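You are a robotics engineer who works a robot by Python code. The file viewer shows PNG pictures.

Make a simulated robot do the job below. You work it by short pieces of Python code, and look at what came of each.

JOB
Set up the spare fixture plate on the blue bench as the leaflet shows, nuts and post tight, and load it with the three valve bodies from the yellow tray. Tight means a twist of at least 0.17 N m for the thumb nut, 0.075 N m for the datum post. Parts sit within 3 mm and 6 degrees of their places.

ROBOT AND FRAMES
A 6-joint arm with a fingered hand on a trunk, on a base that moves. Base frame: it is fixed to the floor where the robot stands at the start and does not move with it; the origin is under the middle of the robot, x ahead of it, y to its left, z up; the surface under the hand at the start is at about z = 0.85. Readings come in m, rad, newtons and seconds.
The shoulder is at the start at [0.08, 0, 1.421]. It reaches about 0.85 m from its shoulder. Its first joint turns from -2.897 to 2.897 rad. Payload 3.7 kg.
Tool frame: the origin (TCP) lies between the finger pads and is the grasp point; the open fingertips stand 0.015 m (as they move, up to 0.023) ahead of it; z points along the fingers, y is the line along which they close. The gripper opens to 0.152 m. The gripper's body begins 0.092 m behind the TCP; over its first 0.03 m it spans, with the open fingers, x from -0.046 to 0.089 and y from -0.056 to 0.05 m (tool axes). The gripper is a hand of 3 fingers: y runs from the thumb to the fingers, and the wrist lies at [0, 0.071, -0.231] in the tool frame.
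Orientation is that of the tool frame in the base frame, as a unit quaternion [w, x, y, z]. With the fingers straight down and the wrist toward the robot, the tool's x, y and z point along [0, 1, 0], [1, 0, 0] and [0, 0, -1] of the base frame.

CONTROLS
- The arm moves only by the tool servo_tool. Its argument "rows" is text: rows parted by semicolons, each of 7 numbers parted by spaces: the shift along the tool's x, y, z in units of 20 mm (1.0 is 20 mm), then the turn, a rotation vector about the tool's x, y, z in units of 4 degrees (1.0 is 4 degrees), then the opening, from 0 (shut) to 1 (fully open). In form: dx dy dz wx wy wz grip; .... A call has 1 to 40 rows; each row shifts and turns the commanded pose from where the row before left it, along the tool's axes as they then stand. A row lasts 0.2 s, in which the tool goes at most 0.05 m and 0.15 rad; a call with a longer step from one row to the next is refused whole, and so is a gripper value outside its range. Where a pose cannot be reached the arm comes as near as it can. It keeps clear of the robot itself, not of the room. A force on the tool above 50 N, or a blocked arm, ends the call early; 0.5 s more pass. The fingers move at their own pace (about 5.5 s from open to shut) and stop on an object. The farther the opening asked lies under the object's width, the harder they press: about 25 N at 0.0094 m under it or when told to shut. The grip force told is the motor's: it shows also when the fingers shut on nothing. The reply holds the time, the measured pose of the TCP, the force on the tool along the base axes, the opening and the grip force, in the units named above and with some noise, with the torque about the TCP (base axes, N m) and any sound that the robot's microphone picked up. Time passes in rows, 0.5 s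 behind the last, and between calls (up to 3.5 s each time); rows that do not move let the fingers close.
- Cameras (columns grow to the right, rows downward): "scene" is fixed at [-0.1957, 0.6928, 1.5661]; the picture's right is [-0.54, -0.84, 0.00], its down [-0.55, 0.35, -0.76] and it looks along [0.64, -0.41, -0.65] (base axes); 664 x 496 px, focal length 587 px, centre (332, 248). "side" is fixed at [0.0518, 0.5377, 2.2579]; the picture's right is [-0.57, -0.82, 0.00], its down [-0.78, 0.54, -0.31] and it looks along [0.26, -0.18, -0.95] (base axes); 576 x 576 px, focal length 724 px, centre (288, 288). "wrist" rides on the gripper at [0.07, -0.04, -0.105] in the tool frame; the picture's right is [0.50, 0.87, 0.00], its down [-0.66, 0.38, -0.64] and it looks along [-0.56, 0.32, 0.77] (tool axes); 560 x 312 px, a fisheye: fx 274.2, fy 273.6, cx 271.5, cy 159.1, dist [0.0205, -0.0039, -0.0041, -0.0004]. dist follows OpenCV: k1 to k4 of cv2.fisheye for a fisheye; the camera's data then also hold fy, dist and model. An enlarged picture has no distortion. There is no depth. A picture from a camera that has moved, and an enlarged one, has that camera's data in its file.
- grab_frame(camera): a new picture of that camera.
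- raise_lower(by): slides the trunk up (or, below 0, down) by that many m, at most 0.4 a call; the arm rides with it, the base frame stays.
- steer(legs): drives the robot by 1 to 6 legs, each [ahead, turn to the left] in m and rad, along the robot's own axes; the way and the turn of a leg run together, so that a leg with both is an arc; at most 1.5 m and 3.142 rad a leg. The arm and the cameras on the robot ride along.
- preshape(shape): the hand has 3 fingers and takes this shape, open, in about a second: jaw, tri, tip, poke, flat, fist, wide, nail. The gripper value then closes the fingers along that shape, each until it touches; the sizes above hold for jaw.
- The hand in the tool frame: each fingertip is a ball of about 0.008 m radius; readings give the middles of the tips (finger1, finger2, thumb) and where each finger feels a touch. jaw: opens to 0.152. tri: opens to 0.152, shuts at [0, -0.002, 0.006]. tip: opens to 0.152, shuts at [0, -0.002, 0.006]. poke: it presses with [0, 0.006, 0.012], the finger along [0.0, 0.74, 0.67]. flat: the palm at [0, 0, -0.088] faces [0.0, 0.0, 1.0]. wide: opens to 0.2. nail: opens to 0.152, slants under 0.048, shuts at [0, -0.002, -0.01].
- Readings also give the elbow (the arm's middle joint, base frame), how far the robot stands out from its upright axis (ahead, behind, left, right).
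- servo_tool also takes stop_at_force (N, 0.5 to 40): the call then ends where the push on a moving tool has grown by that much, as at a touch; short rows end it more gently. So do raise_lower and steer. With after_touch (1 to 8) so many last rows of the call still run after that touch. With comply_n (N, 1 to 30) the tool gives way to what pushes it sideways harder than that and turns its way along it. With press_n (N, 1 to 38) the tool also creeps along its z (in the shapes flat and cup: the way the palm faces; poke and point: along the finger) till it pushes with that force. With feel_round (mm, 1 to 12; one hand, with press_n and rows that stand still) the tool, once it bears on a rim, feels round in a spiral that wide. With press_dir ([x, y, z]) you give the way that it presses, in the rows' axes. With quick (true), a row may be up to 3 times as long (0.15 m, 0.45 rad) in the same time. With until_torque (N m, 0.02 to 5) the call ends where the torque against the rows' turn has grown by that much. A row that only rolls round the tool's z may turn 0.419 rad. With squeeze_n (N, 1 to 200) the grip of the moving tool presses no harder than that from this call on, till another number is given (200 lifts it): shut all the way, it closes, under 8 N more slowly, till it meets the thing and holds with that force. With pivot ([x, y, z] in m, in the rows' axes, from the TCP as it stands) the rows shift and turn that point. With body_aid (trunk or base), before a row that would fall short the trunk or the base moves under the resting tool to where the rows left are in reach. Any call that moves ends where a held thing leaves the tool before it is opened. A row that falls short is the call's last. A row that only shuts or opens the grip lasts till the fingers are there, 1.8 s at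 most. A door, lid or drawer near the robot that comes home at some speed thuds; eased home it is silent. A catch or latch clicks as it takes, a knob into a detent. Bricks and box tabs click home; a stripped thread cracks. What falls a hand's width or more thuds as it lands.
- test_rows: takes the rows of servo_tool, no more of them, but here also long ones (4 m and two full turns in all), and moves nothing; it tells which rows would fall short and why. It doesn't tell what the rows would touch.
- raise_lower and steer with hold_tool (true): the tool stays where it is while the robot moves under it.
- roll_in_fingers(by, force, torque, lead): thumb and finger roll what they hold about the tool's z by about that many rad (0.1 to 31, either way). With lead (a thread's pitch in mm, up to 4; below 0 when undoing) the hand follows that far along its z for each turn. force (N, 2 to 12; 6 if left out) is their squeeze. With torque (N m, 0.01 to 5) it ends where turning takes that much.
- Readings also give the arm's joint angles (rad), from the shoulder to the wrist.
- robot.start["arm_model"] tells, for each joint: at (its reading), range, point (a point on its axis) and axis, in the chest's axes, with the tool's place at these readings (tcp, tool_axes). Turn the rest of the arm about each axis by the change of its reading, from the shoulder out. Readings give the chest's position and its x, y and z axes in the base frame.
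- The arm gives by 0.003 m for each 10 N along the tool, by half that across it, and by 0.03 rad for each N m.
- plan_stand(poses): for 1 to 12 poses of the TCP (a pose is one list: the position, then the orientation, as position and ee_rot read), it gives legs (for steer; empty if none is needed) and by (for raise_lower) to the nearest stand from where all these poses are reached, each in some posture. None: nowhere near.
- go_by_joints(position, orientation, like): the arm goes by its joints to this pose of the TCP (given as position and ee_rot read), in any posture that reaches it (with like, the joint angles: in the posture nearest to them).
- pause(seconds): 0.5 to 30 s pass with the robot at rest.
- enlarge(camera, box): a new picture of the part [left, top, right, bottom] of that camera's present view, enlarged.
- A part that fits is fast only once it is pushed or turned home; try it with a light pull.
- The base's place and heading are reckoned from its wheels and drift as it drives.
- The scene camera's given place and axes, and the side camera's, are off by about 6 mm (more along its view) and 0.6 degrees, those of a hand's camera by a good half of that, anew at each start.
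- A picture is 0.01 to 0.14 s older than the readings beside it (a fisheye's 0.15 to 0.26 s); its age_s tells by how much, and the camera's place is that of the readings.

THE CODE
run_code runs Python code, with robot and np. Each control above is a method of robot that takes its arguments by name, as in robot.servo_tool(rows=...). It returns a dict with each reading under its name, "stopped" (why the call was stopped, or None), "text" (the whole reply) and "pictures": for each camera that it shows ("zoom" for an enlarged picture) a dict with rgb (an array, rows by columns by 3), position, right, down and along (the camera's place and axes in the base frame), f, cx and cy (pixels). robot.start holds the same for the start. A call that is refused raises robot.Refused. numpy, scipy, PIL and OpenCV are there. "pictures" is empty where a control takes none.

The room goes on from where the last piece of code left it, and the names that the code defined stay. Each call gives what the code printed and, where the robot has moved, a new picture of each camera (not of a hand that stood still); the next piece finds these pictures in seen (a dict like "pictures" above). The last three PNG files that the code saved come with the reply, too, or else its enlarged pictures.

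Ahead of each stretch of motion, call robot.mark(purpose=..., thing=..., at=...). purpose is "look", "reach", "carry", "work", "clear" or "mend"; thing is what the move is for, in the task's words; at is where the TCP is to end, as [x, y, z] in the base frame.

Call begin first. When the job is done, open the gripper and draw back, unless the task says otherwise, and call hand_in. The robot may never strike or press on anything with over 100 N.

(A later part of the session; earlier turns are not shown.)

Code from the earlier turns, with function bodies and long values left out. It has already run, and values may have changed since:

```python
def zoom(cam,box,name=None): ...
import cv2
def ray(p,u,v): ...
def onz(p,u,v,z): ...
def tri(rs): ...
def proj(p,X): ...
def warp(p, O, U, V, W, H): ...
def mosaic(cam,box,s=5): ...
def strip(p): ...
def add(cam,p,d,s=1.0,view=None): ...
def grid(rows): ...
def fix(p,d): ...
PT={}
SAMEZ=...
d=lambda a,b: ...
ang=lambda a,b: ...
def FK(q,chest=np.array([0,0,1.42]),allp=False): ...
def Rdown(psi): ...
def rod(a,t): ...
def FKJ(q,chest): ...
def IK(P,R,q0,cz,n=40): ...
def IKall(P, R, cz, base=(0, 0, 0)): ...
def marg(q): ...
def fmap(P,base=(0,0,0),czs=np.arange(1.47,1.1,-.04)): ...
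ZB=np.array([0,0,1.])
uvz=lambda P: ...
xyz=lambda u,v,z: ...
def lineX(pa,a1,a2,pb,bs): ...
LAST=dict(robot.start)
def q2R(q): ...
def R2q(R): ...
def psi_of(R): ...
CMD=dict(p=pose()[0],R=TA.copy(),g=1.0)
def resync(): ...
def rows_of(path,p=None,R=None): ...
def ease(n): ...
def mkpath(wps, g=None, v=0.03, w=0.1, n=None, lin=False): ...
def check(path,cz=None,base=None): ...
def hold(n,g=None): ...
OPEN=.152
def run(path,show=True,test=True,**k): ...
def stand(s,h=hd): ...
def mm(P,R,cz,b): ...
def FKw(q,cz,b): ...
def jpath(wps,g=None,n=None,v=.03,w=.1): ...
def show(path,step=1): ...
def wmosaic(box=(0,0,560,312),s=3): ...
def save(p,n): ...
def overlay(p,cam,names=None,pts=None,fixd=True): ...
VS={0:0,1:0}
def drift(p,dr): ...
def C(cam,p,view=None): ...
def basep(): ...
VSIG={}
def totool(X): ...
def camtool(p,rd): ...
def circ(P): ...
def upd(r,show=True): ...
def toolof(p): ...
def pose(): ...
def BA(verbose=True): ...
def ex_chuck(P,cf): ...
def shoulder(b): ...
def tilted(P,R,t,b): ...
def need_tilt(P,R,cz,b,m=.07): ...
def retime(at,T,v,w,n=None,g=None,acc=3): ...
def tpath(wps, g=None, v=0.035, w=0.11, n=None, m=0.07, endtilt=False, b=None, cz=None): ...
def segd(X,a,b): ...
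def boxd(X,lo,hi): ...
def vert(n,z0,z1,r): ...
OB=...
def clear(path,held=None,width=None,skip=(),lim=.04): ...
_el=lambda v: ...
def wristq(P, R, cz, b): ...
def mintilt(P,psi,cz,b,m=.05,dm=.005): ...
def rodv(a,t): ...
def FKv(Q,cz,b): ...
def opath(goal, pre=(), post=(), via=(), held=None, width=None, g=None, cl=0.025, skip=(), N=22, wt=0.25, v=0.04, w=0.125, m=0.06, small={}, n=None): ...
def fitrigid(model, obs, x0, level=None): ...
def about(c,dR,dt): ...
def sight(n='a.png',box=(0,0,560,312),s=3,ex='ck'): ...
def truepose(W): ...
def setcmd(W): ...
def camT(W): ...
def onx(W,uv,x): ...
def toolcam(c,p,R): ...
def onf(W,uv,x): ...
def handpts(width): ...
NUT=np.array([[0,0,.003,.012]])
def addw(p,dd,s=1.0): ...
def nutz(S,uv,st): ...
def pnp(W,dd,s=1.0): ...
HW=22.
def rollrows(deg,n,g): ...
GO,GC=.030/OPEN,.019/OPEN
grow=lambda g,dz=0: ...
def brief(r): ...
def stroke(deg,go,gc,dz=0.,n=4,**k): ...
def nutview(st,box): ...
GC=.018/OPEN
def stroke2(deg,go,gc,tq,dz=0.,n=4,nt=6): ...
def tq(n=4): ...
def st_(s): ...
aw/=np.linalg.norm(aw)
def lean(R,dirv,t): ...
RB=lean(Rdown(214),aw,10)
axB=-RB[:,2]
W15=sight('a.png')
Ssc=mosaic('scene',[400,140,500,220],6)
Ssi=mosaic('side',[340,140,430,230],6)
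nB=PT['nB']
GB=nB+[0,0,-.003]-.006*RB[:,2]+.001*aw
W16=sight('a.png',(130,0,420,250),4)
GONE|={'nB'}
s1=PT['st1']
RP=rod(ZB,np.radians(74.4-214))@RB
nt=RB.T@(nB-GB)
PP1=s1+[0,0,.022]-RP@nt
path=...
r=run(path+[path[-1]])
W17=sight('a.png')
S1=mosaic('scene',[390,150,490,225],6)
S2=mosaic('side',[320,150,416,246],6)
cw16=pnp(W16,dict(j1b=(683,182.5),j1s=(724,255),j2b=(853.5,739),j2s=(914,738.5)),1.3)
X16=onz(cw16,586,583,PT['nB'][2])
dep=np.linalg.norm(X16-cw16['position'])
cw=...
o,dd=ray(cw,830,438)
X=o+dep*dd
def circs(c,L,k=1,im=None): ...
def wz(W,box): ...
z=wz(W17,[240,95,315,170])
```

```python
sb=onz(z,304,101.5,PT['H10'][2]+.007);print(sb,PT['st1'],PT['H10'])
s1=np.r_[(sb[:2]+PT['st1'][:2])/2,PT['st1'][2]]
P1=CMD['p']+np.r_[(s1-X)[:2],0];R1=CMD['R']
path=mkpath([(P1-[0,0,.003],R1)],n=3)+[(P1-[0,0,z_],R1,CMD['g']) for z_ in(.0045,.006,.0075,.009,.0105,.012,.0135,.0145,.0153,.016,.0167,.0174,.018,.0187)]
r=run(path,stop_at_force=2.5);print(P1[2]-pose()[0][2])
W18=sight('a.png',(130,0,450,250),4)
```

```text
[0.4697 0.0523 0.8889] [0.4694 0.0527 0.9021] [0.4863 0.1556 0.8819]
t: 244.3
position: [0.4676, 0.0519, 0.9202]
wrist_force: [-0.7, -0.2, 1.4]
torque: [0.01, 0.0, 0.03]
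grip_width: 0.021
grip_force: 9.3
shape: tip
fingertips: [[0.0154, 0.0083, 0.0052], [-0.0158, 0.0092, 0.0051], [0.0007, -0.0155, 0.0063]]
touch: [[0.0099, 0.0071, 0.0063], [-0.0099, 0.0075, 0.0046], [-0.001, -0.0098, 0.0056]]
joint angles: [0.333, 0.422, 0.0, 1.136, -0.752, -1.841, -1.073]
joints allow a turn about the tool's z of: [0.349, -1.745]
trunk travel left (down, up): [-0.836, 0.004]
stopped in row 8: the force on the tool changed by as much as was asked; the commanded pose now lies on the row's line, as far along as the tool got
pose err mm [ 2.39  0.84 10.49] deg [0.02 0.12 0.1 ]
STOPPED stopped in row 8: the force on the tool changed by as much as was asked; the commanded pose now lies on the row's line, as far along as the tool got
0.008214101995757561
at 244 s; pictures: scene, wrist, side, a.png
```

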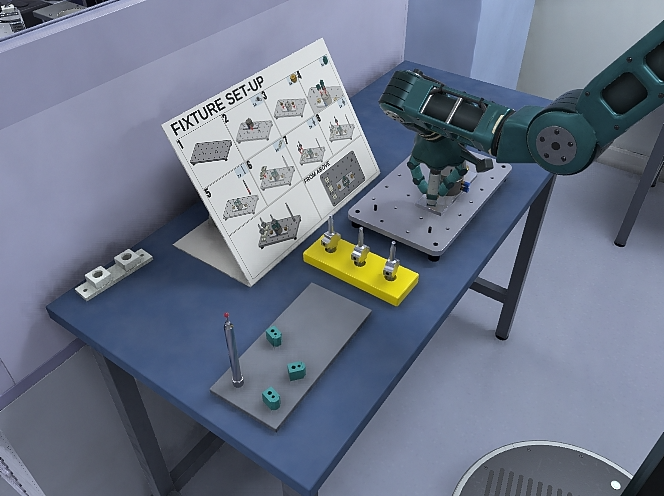

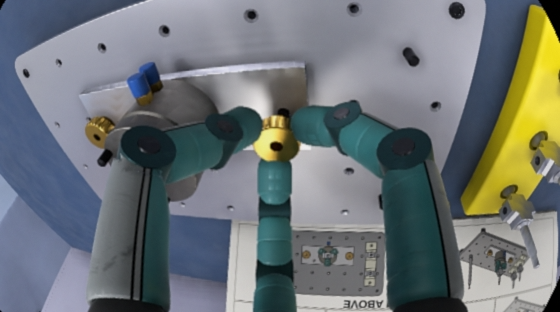

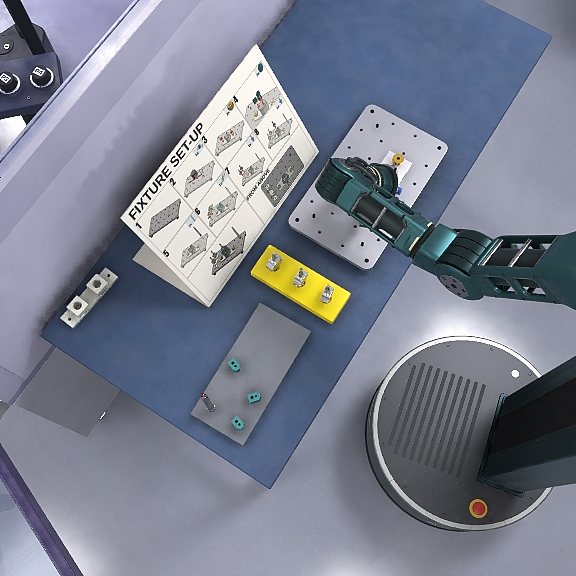

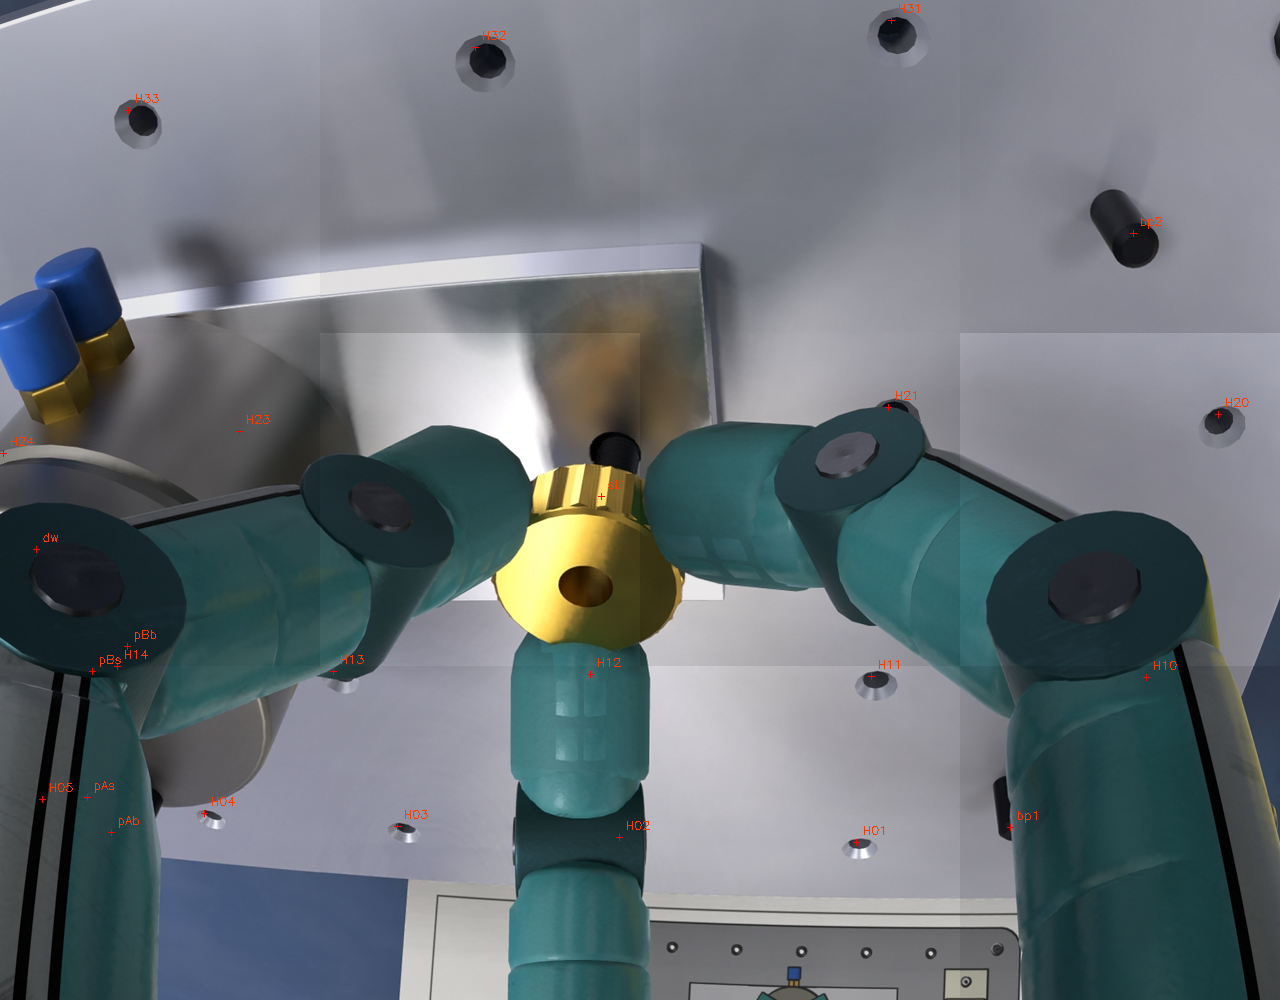

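```python
cw=pnp(W18,dict(H31=(898.5,38),H32=(485.5,63.5),H33=(138,124),H20=(1222.5,425.5),H11=(876,685.5),H01=(859.5,848.5),H03=(404.5,832.5),H04=(211.5,820)),1.3)
o,dd=ray(cw,585.5,586);X=o+dep*dd;print(X,(X-s1)*1000)
z=wz(W18,[240,95,315,170]);save(circs(z,[(X,.0114),(X,.0033),(X-[0,0,.0095],.012),(np.r_[s1[:2],.8889],.003)],2),'a.png')
S1=mosaic('scene',[390,150,490,225],6);save(circs(C('scene',S1),[(X,.0114),(X-[0,0,.0095],.012)],2),'b.png')
```

```text
pnp max res 1.4 vd [-0.0011 -0.0015 -0.0013  0.0003 -0.0005  0.0012] tool [0.4689 0.0505 0.9189] psi 73.98 z [ 0.1159 -0.1215 -0.9858]
[0.4704 0.0516 0.9167] [ 0.9036 -0.8804 14.6403]
at 244 s; pictures: a.png, b.png
```

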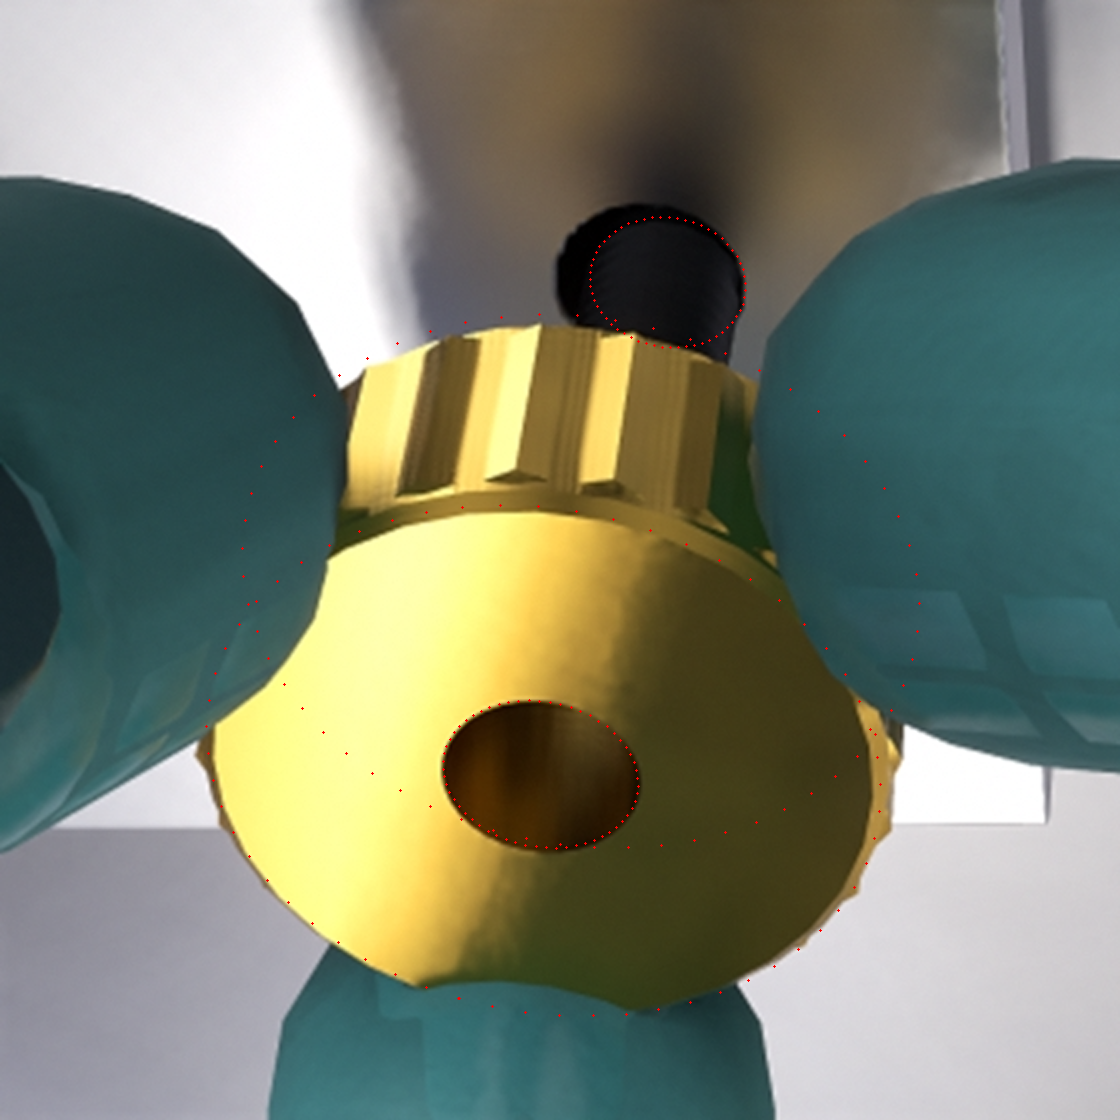

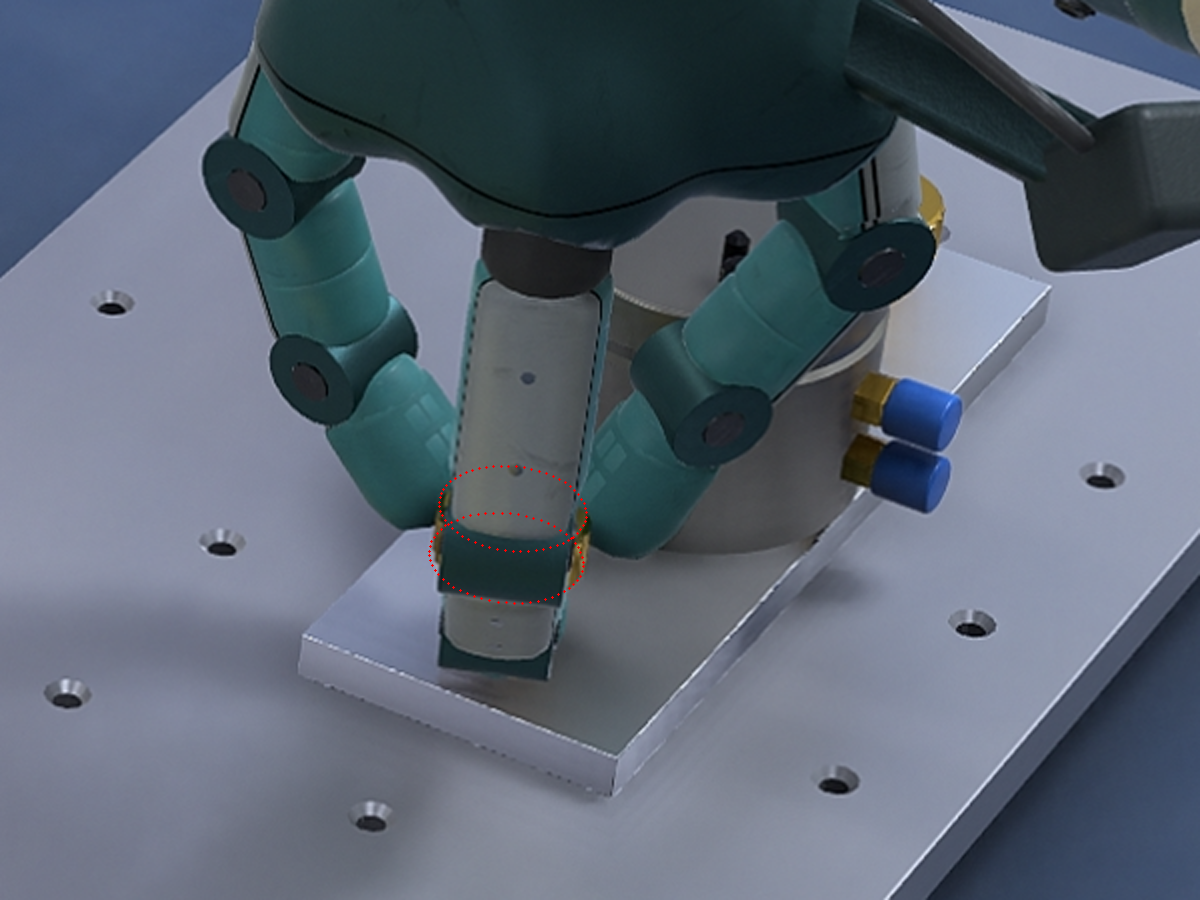

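```python
P1=CMD['p']+np.r_[(s1-X)[:2],0];R1=CMD['R']
path=[(P1-[0,0,z_],R1,CMD['g']) for z_ in(-.0003,0,.001,.0022,.0035,.0048,.006,.007,.0078,.0085,.0092,.01,.0107)]
r=run(path,stop_at_force=3);print(P1[2]-pose()[0][2])
W18=sight('a.png',(130,0,450,250),4)
```

```text
t: 247.5
position: [0.4669, 0.0541, 0.9114]
wrist_force: [0.9, -0.8, 1.4]
torque: [0.03, 0.0, -0.02]
grip_width: 0.0214
grip_force: 11.8
shape: tip
fingertips: [[0.0154, 0.0083, 0.0052], [-0.0158, 0.0092, 0.0051], [0.0006, -0.0155, 0.0053]]
touch: [[0.0105, 0.0077, 0.0058], [-0.0091, 0.0074, 0.0044], [-0.0005, -0.0101, 0.0049]]
joint angles: [0.33, 0.424, 0.0, 1.101, -0.745, -1.819, -1.047]
joints allow a turn about the tool's z of: [0.524, -1.745]
trunk travel left (down, up): [-0.836, 0.004]
stopped in row 13: the force on the tool changed by as much as was asked; the commanded pose now lies on the row's line, as far along as the tool got
pose err mm [2.33 0.28 2.46] deg [-0.04  0.02  0.08]
STOPPED stopped in row 13: the force on the tool changed by as much as was asked; the commanded pose now lies on the row's line, as far along as the tool got
0.008237600405736734
at 248 s; pictures: scene, wrist, side, a.png
```

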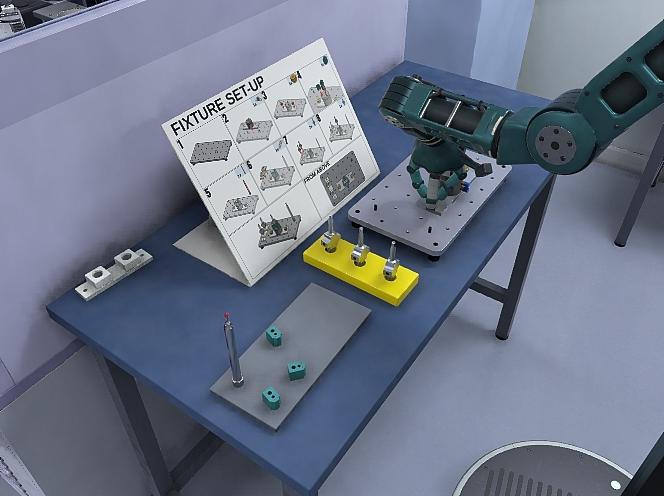

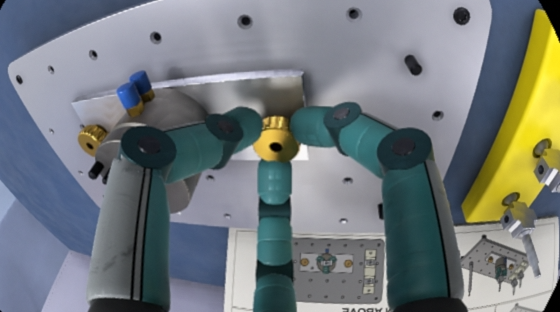

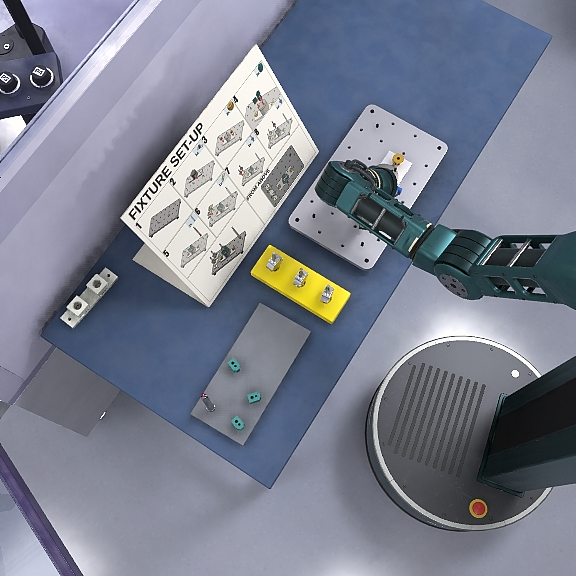

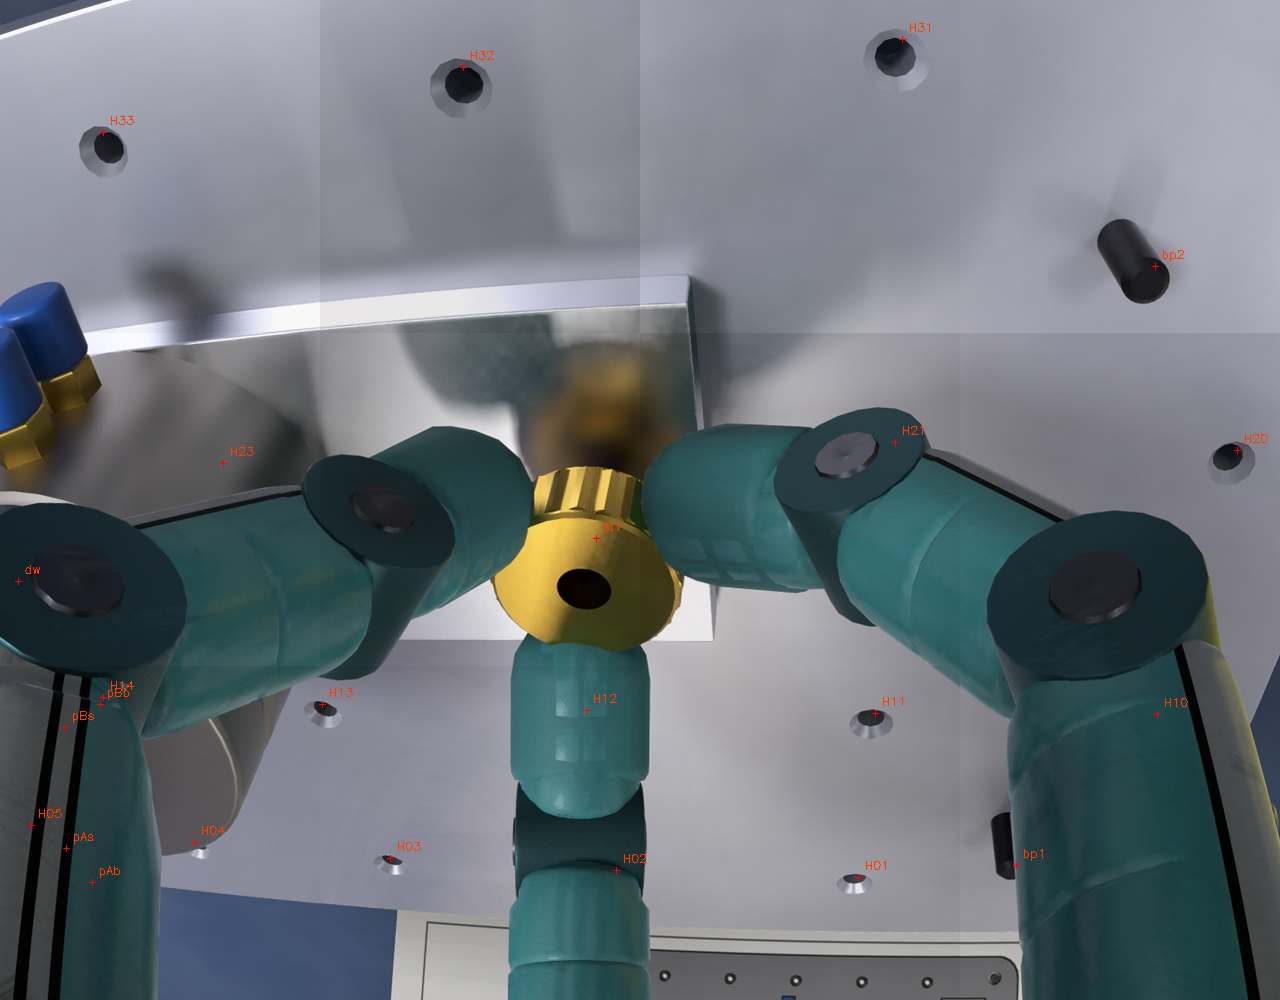

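```python
cw=pnp(W18,dict(H31=(897,60),H32=(461.5,88),H33=(103.5,151.5),H20=(1231.5,461.5),H11=(871.5,724),H01=(854.5,884),H03=(391.5,865),H13=(323,714.5)),1.3)
o,dd=ray(cw,584,589);X=o+dep*dd;print(X,(X-s1)*1000)
robot.mark(purpose='work',thing='thumb nut',at=[s1[0],s1[1],.905])
path=[(*about(s1,rod(ZB,-np.radians(40)*u),np.zeros(3)),CMD['g']) for u in ease(6)]
print(check(path));clear(path,skip=('st1',))
r=run(path,show=False,until_torque=.15);brief(r)
Pc=np.r_[s1[:2],.9078]
r=run(hold(1,GO)+jpath([(Pc,Rdown(74.4))],n=6,g=GO),show=False);brief(r)
print(robot.test_rows(rows=';'.join(rollrows(44,6,GC)+grow(GC,.003)))['text'])
W18=sight('a.png',(130,0,450,250),4)
```

```text
pnp max res 1.6 vd [ 0.0002 -0.0018 -0.0016  0.0006  0.0004  0.0023] tool [0.4679 0.0513 0.9105] psi 73.98 z [ 0.1147 -0.1204 -0.9861]
[0.4697 0.0524 0.9086] [ 0.1973 -0.1662  6.4923]
[0.17, 0.11, 0.06, 0.03, 0.03, 0.03]
clearance {'bp2': (0.031, 1, 3), 'table': (0.01, 0, 0), 'chuck': (0.004, 5, 0)}
pose err mm [ 2.76  0.27 -0.86] deg [ 0.06 -0.13  0.01]
t 249.3 pos [0.468, 0.0543, 0.9116] psi 34.3 F [-0.1, 0.7, 2.1] T [0.04, 0.01, 0.02] w 0.0209 6.7 None []
Traceback (most recent call last):
  File "code64", line 9, in <module>
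    r=run(hold(1,GO)+jpath([(Pc,Rdown(74.4))],n=6,g=GO),show=False);brief(r)
  File "code13", line 8, in run
    r=_run(path,show,**k)
  File "code12", line 38, in run
    r=robot.servo_tool(rows=rows_of(path),**k);upd(r,show)
Refused: row 4 steps farther than a row can; nothing moved
at 249 s; pictures: scene, wrist, side
```

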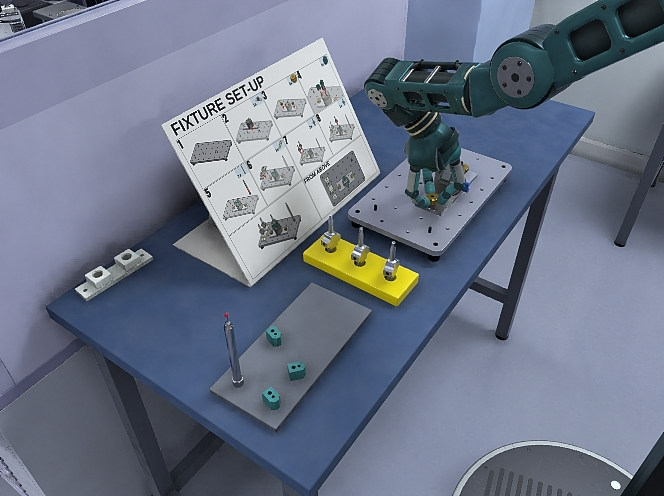

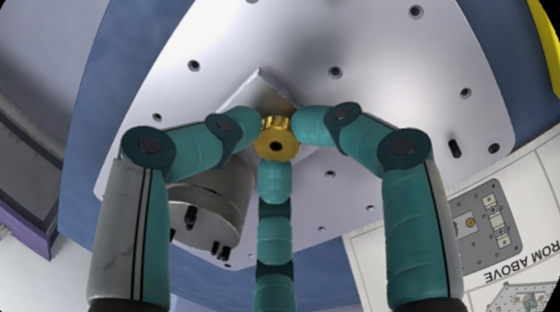

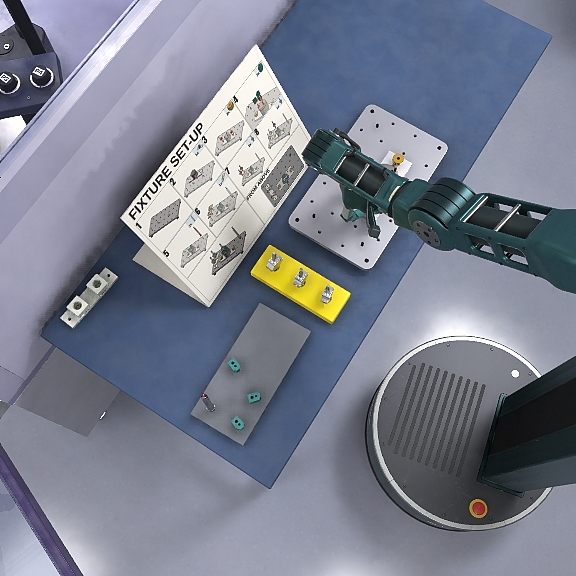

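```python
r=run(hold(1,GO)+mkpath([(Pc,Rdown(74.4))],n=8,g=GO),show=False);brief(r)
print(robot.test_rows(rows=';'.join(rollrows(44,6,GC)+grow(GC,.003)))['text'])
W18=sight('a.png',(130,0,450,250),4)
```

```text
pose err mm [2.28 2.28 0.71] deg [-0.22 -0.57  0.25]
t 252.3 pos [0.4701, 0.0546, 0.9074] psi 74.9 F [-0.3, 0.1, -0.9] T [0.0, 0.03, 0.01] w 0.0294 0.1 None []
every row is in reach
fingertips at the last pose, as now bent (base frame): [[0.47, 0.078, 0.898], [0.49, 0.044, 0.899], [0.45, 0.043, 0.898]]
at 252 s; pictures: scene, wrist, side, a.png
```

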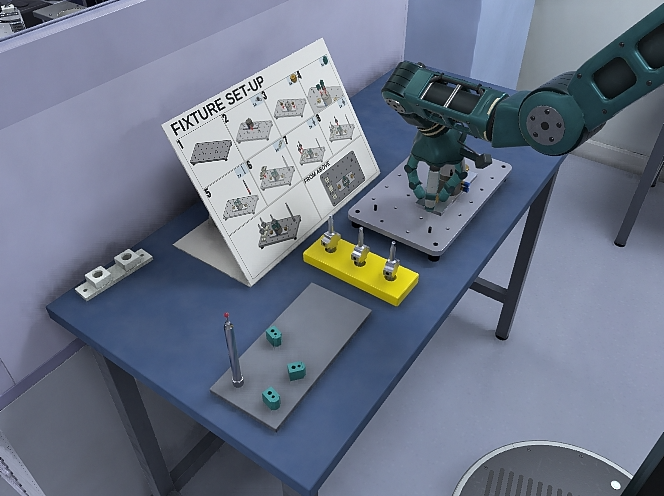

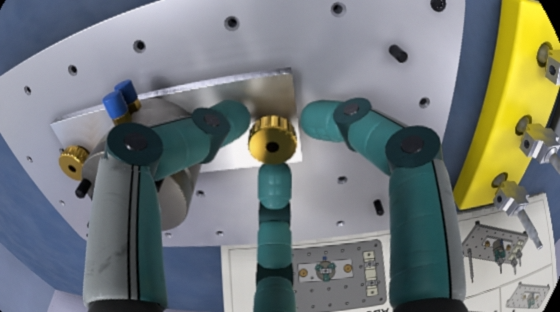

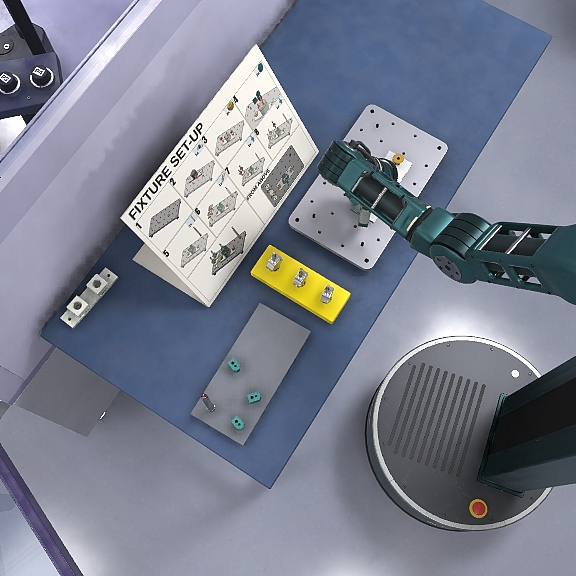

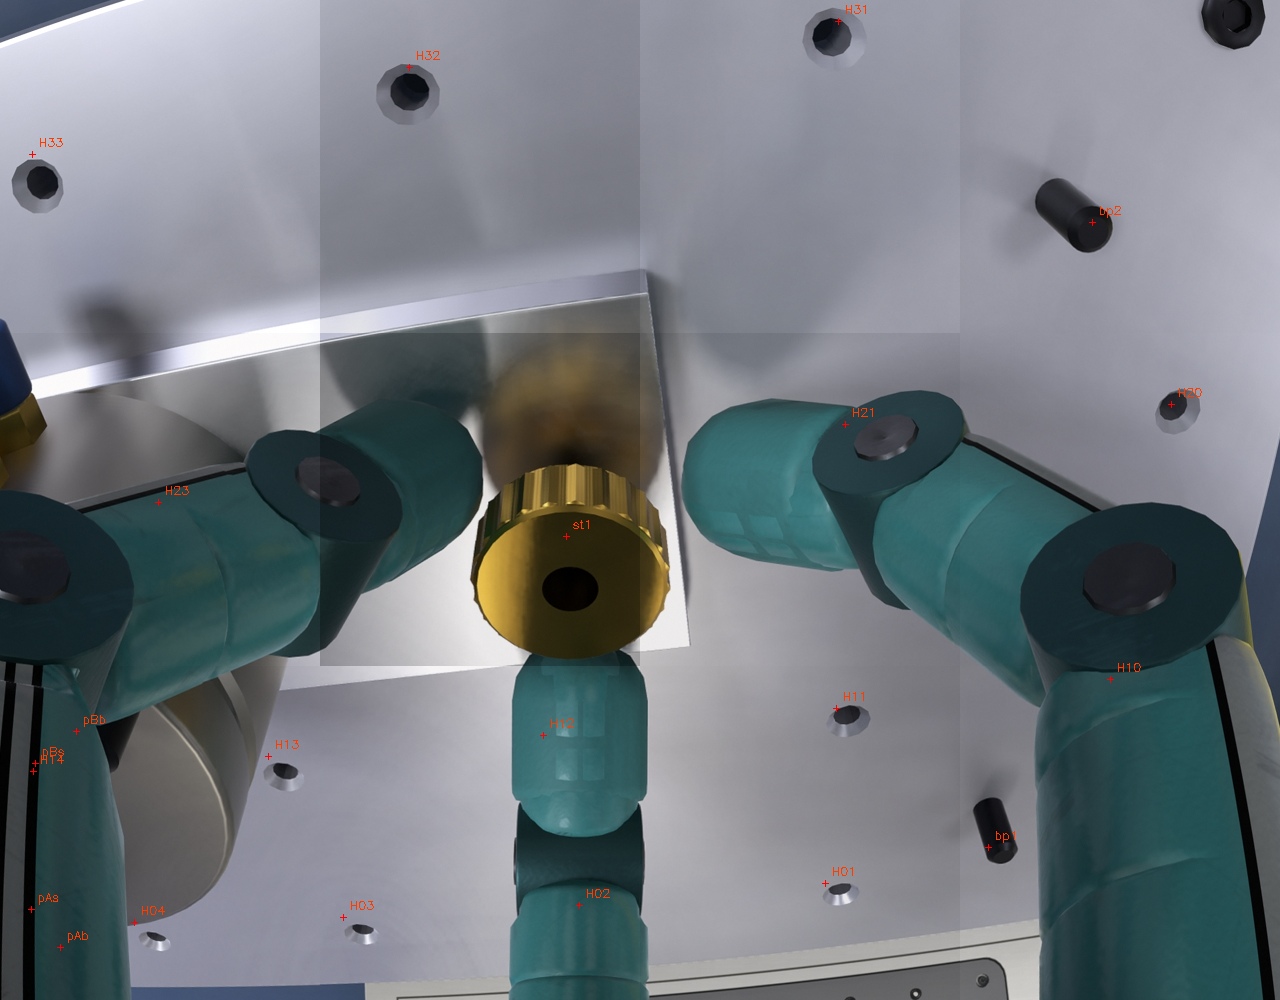

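```python
cw=pnp(W18,dict(H31=(834.5,38.5),H32=(408,94),H33=(37.5,186),H20=(1178,411.5),H11=(848.5,720),H01=(841,893.5),H03=(361.5,934),H13=(284,777),H04=(155,941.5)),1.3)
addw(W18,dict(bp2=(1093,235),bp1=(1002.5,854)),3)
print(tri([ray(cw,570,589),(s1,ZB)]))
r=upd(robot.servo_tool(rows=';'.join(grow(GC)+rollrows(2*HW,5,GC)),until_torque=.15),False);brief(r)
if not r['stopped']:
  for i in range(12):
    r=stroke(2*HW,GO,GC,dz=.00007)
    if r['stopped'] or r['torque'][2]>.1 or 'out of reach' in r['text']:break
W18=sight('a.png',(130,0,450,250),4)
```

```text
pnp max res 1.4 vd [ 0.0009 -0.0017 -0.0009  0.0059 -0.0154  0.0164] tool [0.4696 0.0532 0.9076] psi 73.35 z [ 0.0045 -0.0065 -1.    ]
(array([0.4696, 0.0524, 0.9084]), [0.0001, 0.0001])
t 254.9 pos [0.4687, 0.0534, 0.9074] psi 30.9 F [-1.1, -0.2, 0.9] T [-0.02, 0.03, 0.0] w 0.0244 12.0 None []
t 258.8 pos [0.4693, 0.0553, 0.9085] psi 30.5 F [2.1, -1.7, 1.1] T [-0.02, -0.04, 0.03] w 0.0251 15.2 None []
t 262.6 pos [0.4696, 0.0553, 0.9084] psi 30.3 F [4.4, -1.2, -0.2] T [0.0, -0.02, 0.02] w 0.0274 24.2 None []
t 266.1 pos [0.4717, 0.0544, 0.9091] psi 30.2 F [4.3, -1.1, 0.1] T [0.0, 0.0, -0.03] w 0.0278 24.9 None []
t 270.1 pos [0.4722, 0.054, 0.9086] psi 30.5 F [3.7, -2.6, 0.1] T [0.01, 0.01, 0.03] w 0.0278 24.8 None []
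t 274.1 pos [0.4721, 0.0541, 0.9087] psi 30.3 F [5.0, -1.2, -0.8] T [-0.01, -0.04, 0.03] w 0.0279 25.1 None []
t 277.6 pos [0.4712, 0.0533, 0.9082] psi 30.7 F [4.1, -3.5, 0.1] T [-0.02, -0.02, 0.01] w 0.028 25.3 None []
t 281.4 pos [0.4711, 0.0534, 0.9084] psi 30.5 F [3.9, -1.9, 0.5] T [0.02, 0.01, 0.05] w 0.0278 24.9 None []
t 285.1 pos [0.4711, 0.0534, 0.9085] psi 30.3 F [5.1, -0.7, 0.1] T [0.0, -0.01, 0.04] w 0.0276 24.8 None []
t 288.6 pos [0.4716, 0.054, 0.909] psi 30.3 F [3.4, -1.3, 0.1] T [0.02, -0.01, 0.02] w 0.0284 25.3 None []
t 292.1 pos [0.4716, 0.0531, 0.9084] psi 30.5 F [3.1, -1.3, 0.0] T [0.01, -0.01, 0.01] w 0.0277 25.2 None []
t 295.7 pos [0.4715, 0.0528, 0.9085] psi 30.5 F [5.2, -2.4, 0.3] T [0.01, 0.03, 0.05] w 0.0278 24.4 None []
t 299.1 pos [0.4711, 0.053, 0.9085] psi 30.7 F [3.3, -1.7, -0.4] T [0.01, 0.0, 0.05] w 0.0278 25.2 None []
at 299 s; pictures: scene, wrist, side, a.png
```

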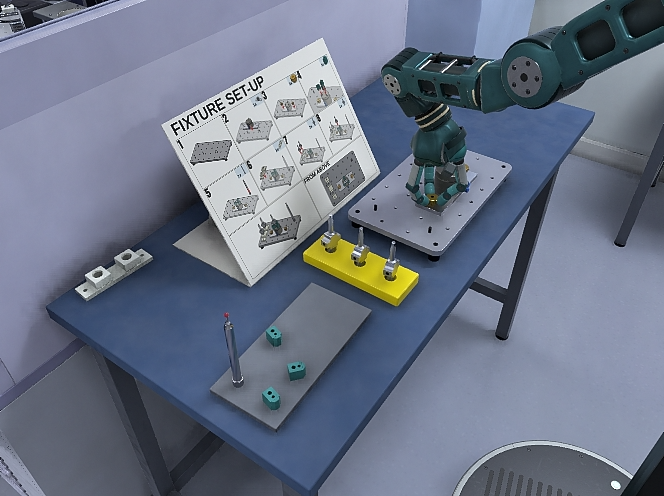

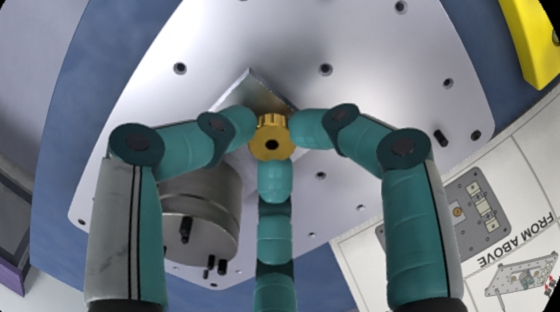

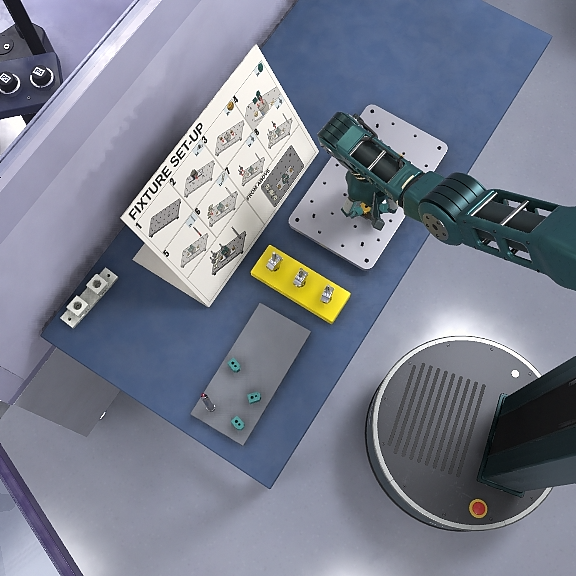

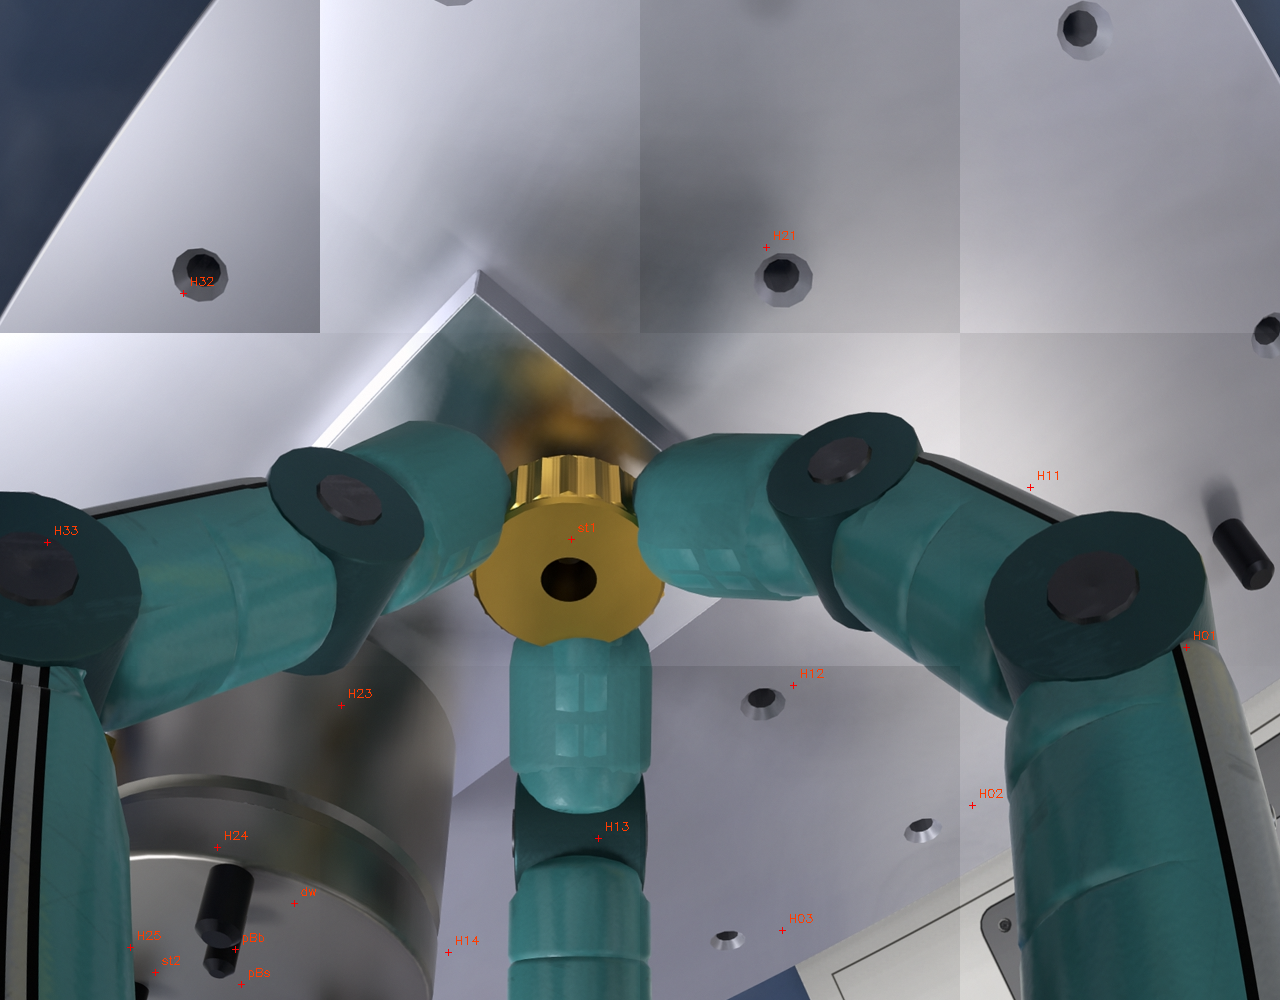

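```python
Hn=[n for n in PT if n[0]=='H']
S1=mosaic('scene',[340,130,520,270],6);save(overlay(S1,'scene',Hn),'a.png')
S2=mosaic('side',[280,95,460,275],6);save(overlay(S2,'side',Hn),'b.png')
print(LAST['text'])
```

```text
t: 299.1
position: [0.4711, 0.053, 0.9085]
ee_rot: [0.004, 0.495, 0.869, -0.002]
wrist_force: [3.3, -1.7, -0.4]
torque: [0.01, 0.0, 0.05]
grip_width: 0.0278
grip_force: 25.2
shape: tip
fingertips: [[0.0141, 0.0085, 0.0038], [-0.0135, 0.007, 0.0042], [0.0008, -0.0186, 0.0044]]
touch: [[0.01, 0.0051, 0.0038], [-0.0085, 0.0053, 0.0038], [0.0011, -0.0139, 0.0041]]
joint angles: [0.482, 0.684, 0.0, 0.656, -0.288, -1.979, -0.429]
elbow: [0.2828, 0.0604, 1.234]
joints allow a turn about the tool's z of: [3.491, -2.443]
trunk travel left (down, up): [-0.836, 0.004]
robot x, y, heading: [-0.0226, -0.0161, 0.612]
stands out: [0.576, 0.268, 0.304, 0.304]
chest position: [-0.0196, -0.0176, 1.4755]
chest axes: [[0.8193, 0.5734, -0.0007], [-0.5734, 0.8193, 0.0012], [0.0013, -0.0006, 1.0]]
at 299 s; pictures: a.png, b.png
```

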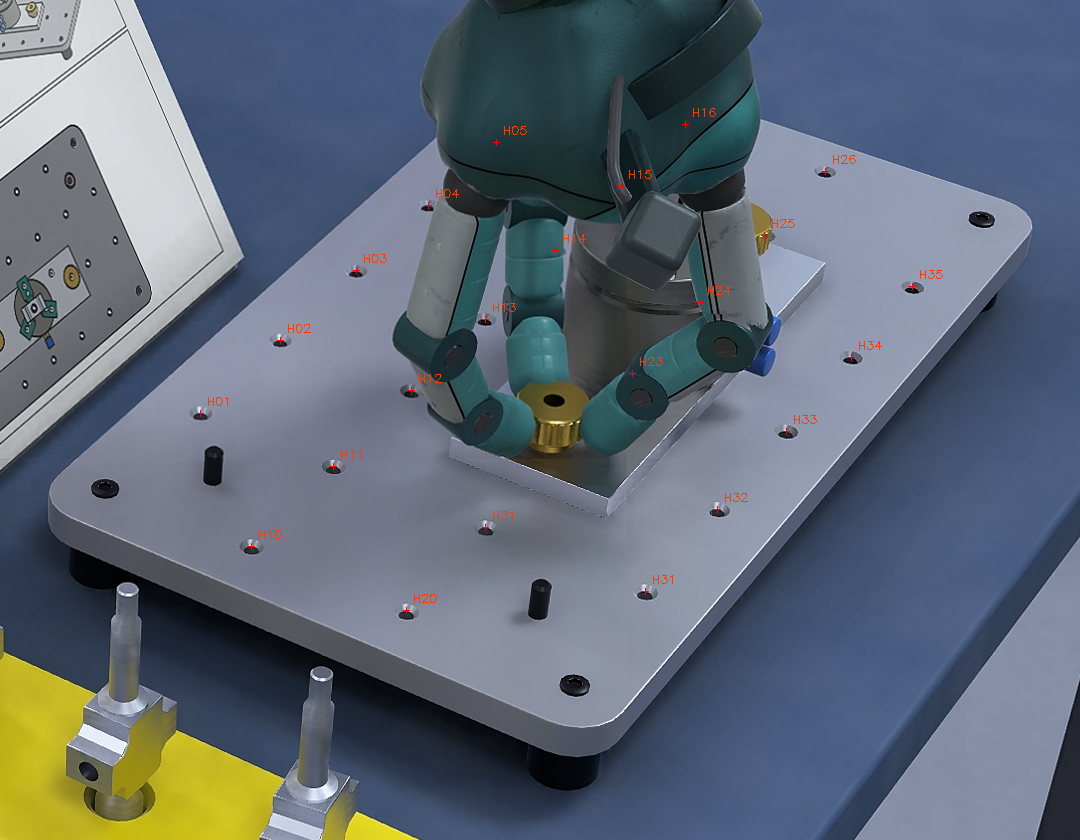

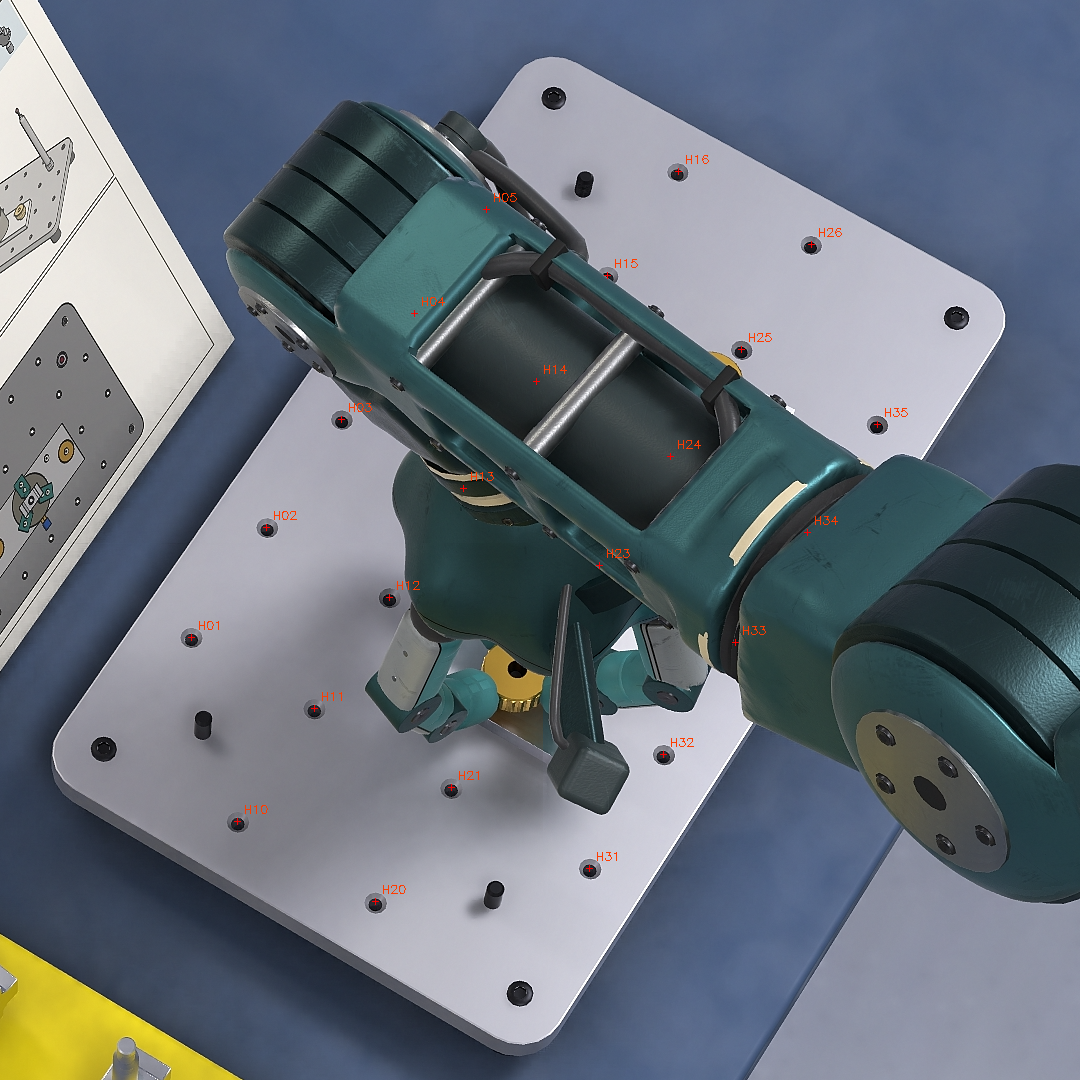

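```python
VSIG[max(VS)]=40
print(nutz(S1,(553,401),'st1'))
r=upd(robot.pause(seconds=.5),False);brief(r)
W18=sight('a.png',(130,0,450,250),4)
```

```text
(np.float64(0.9075), [0.0001, 0.0001])
t 299.6 pos [0.4712, 0.053, 0.9085] psi 30.3 F [4.15, -2.61, 0.03] T [-0.01, -0.04, 0.03] w 0.0278 25.2 None []
at 300 s; pictures: scene, wrist, side, a.png
```

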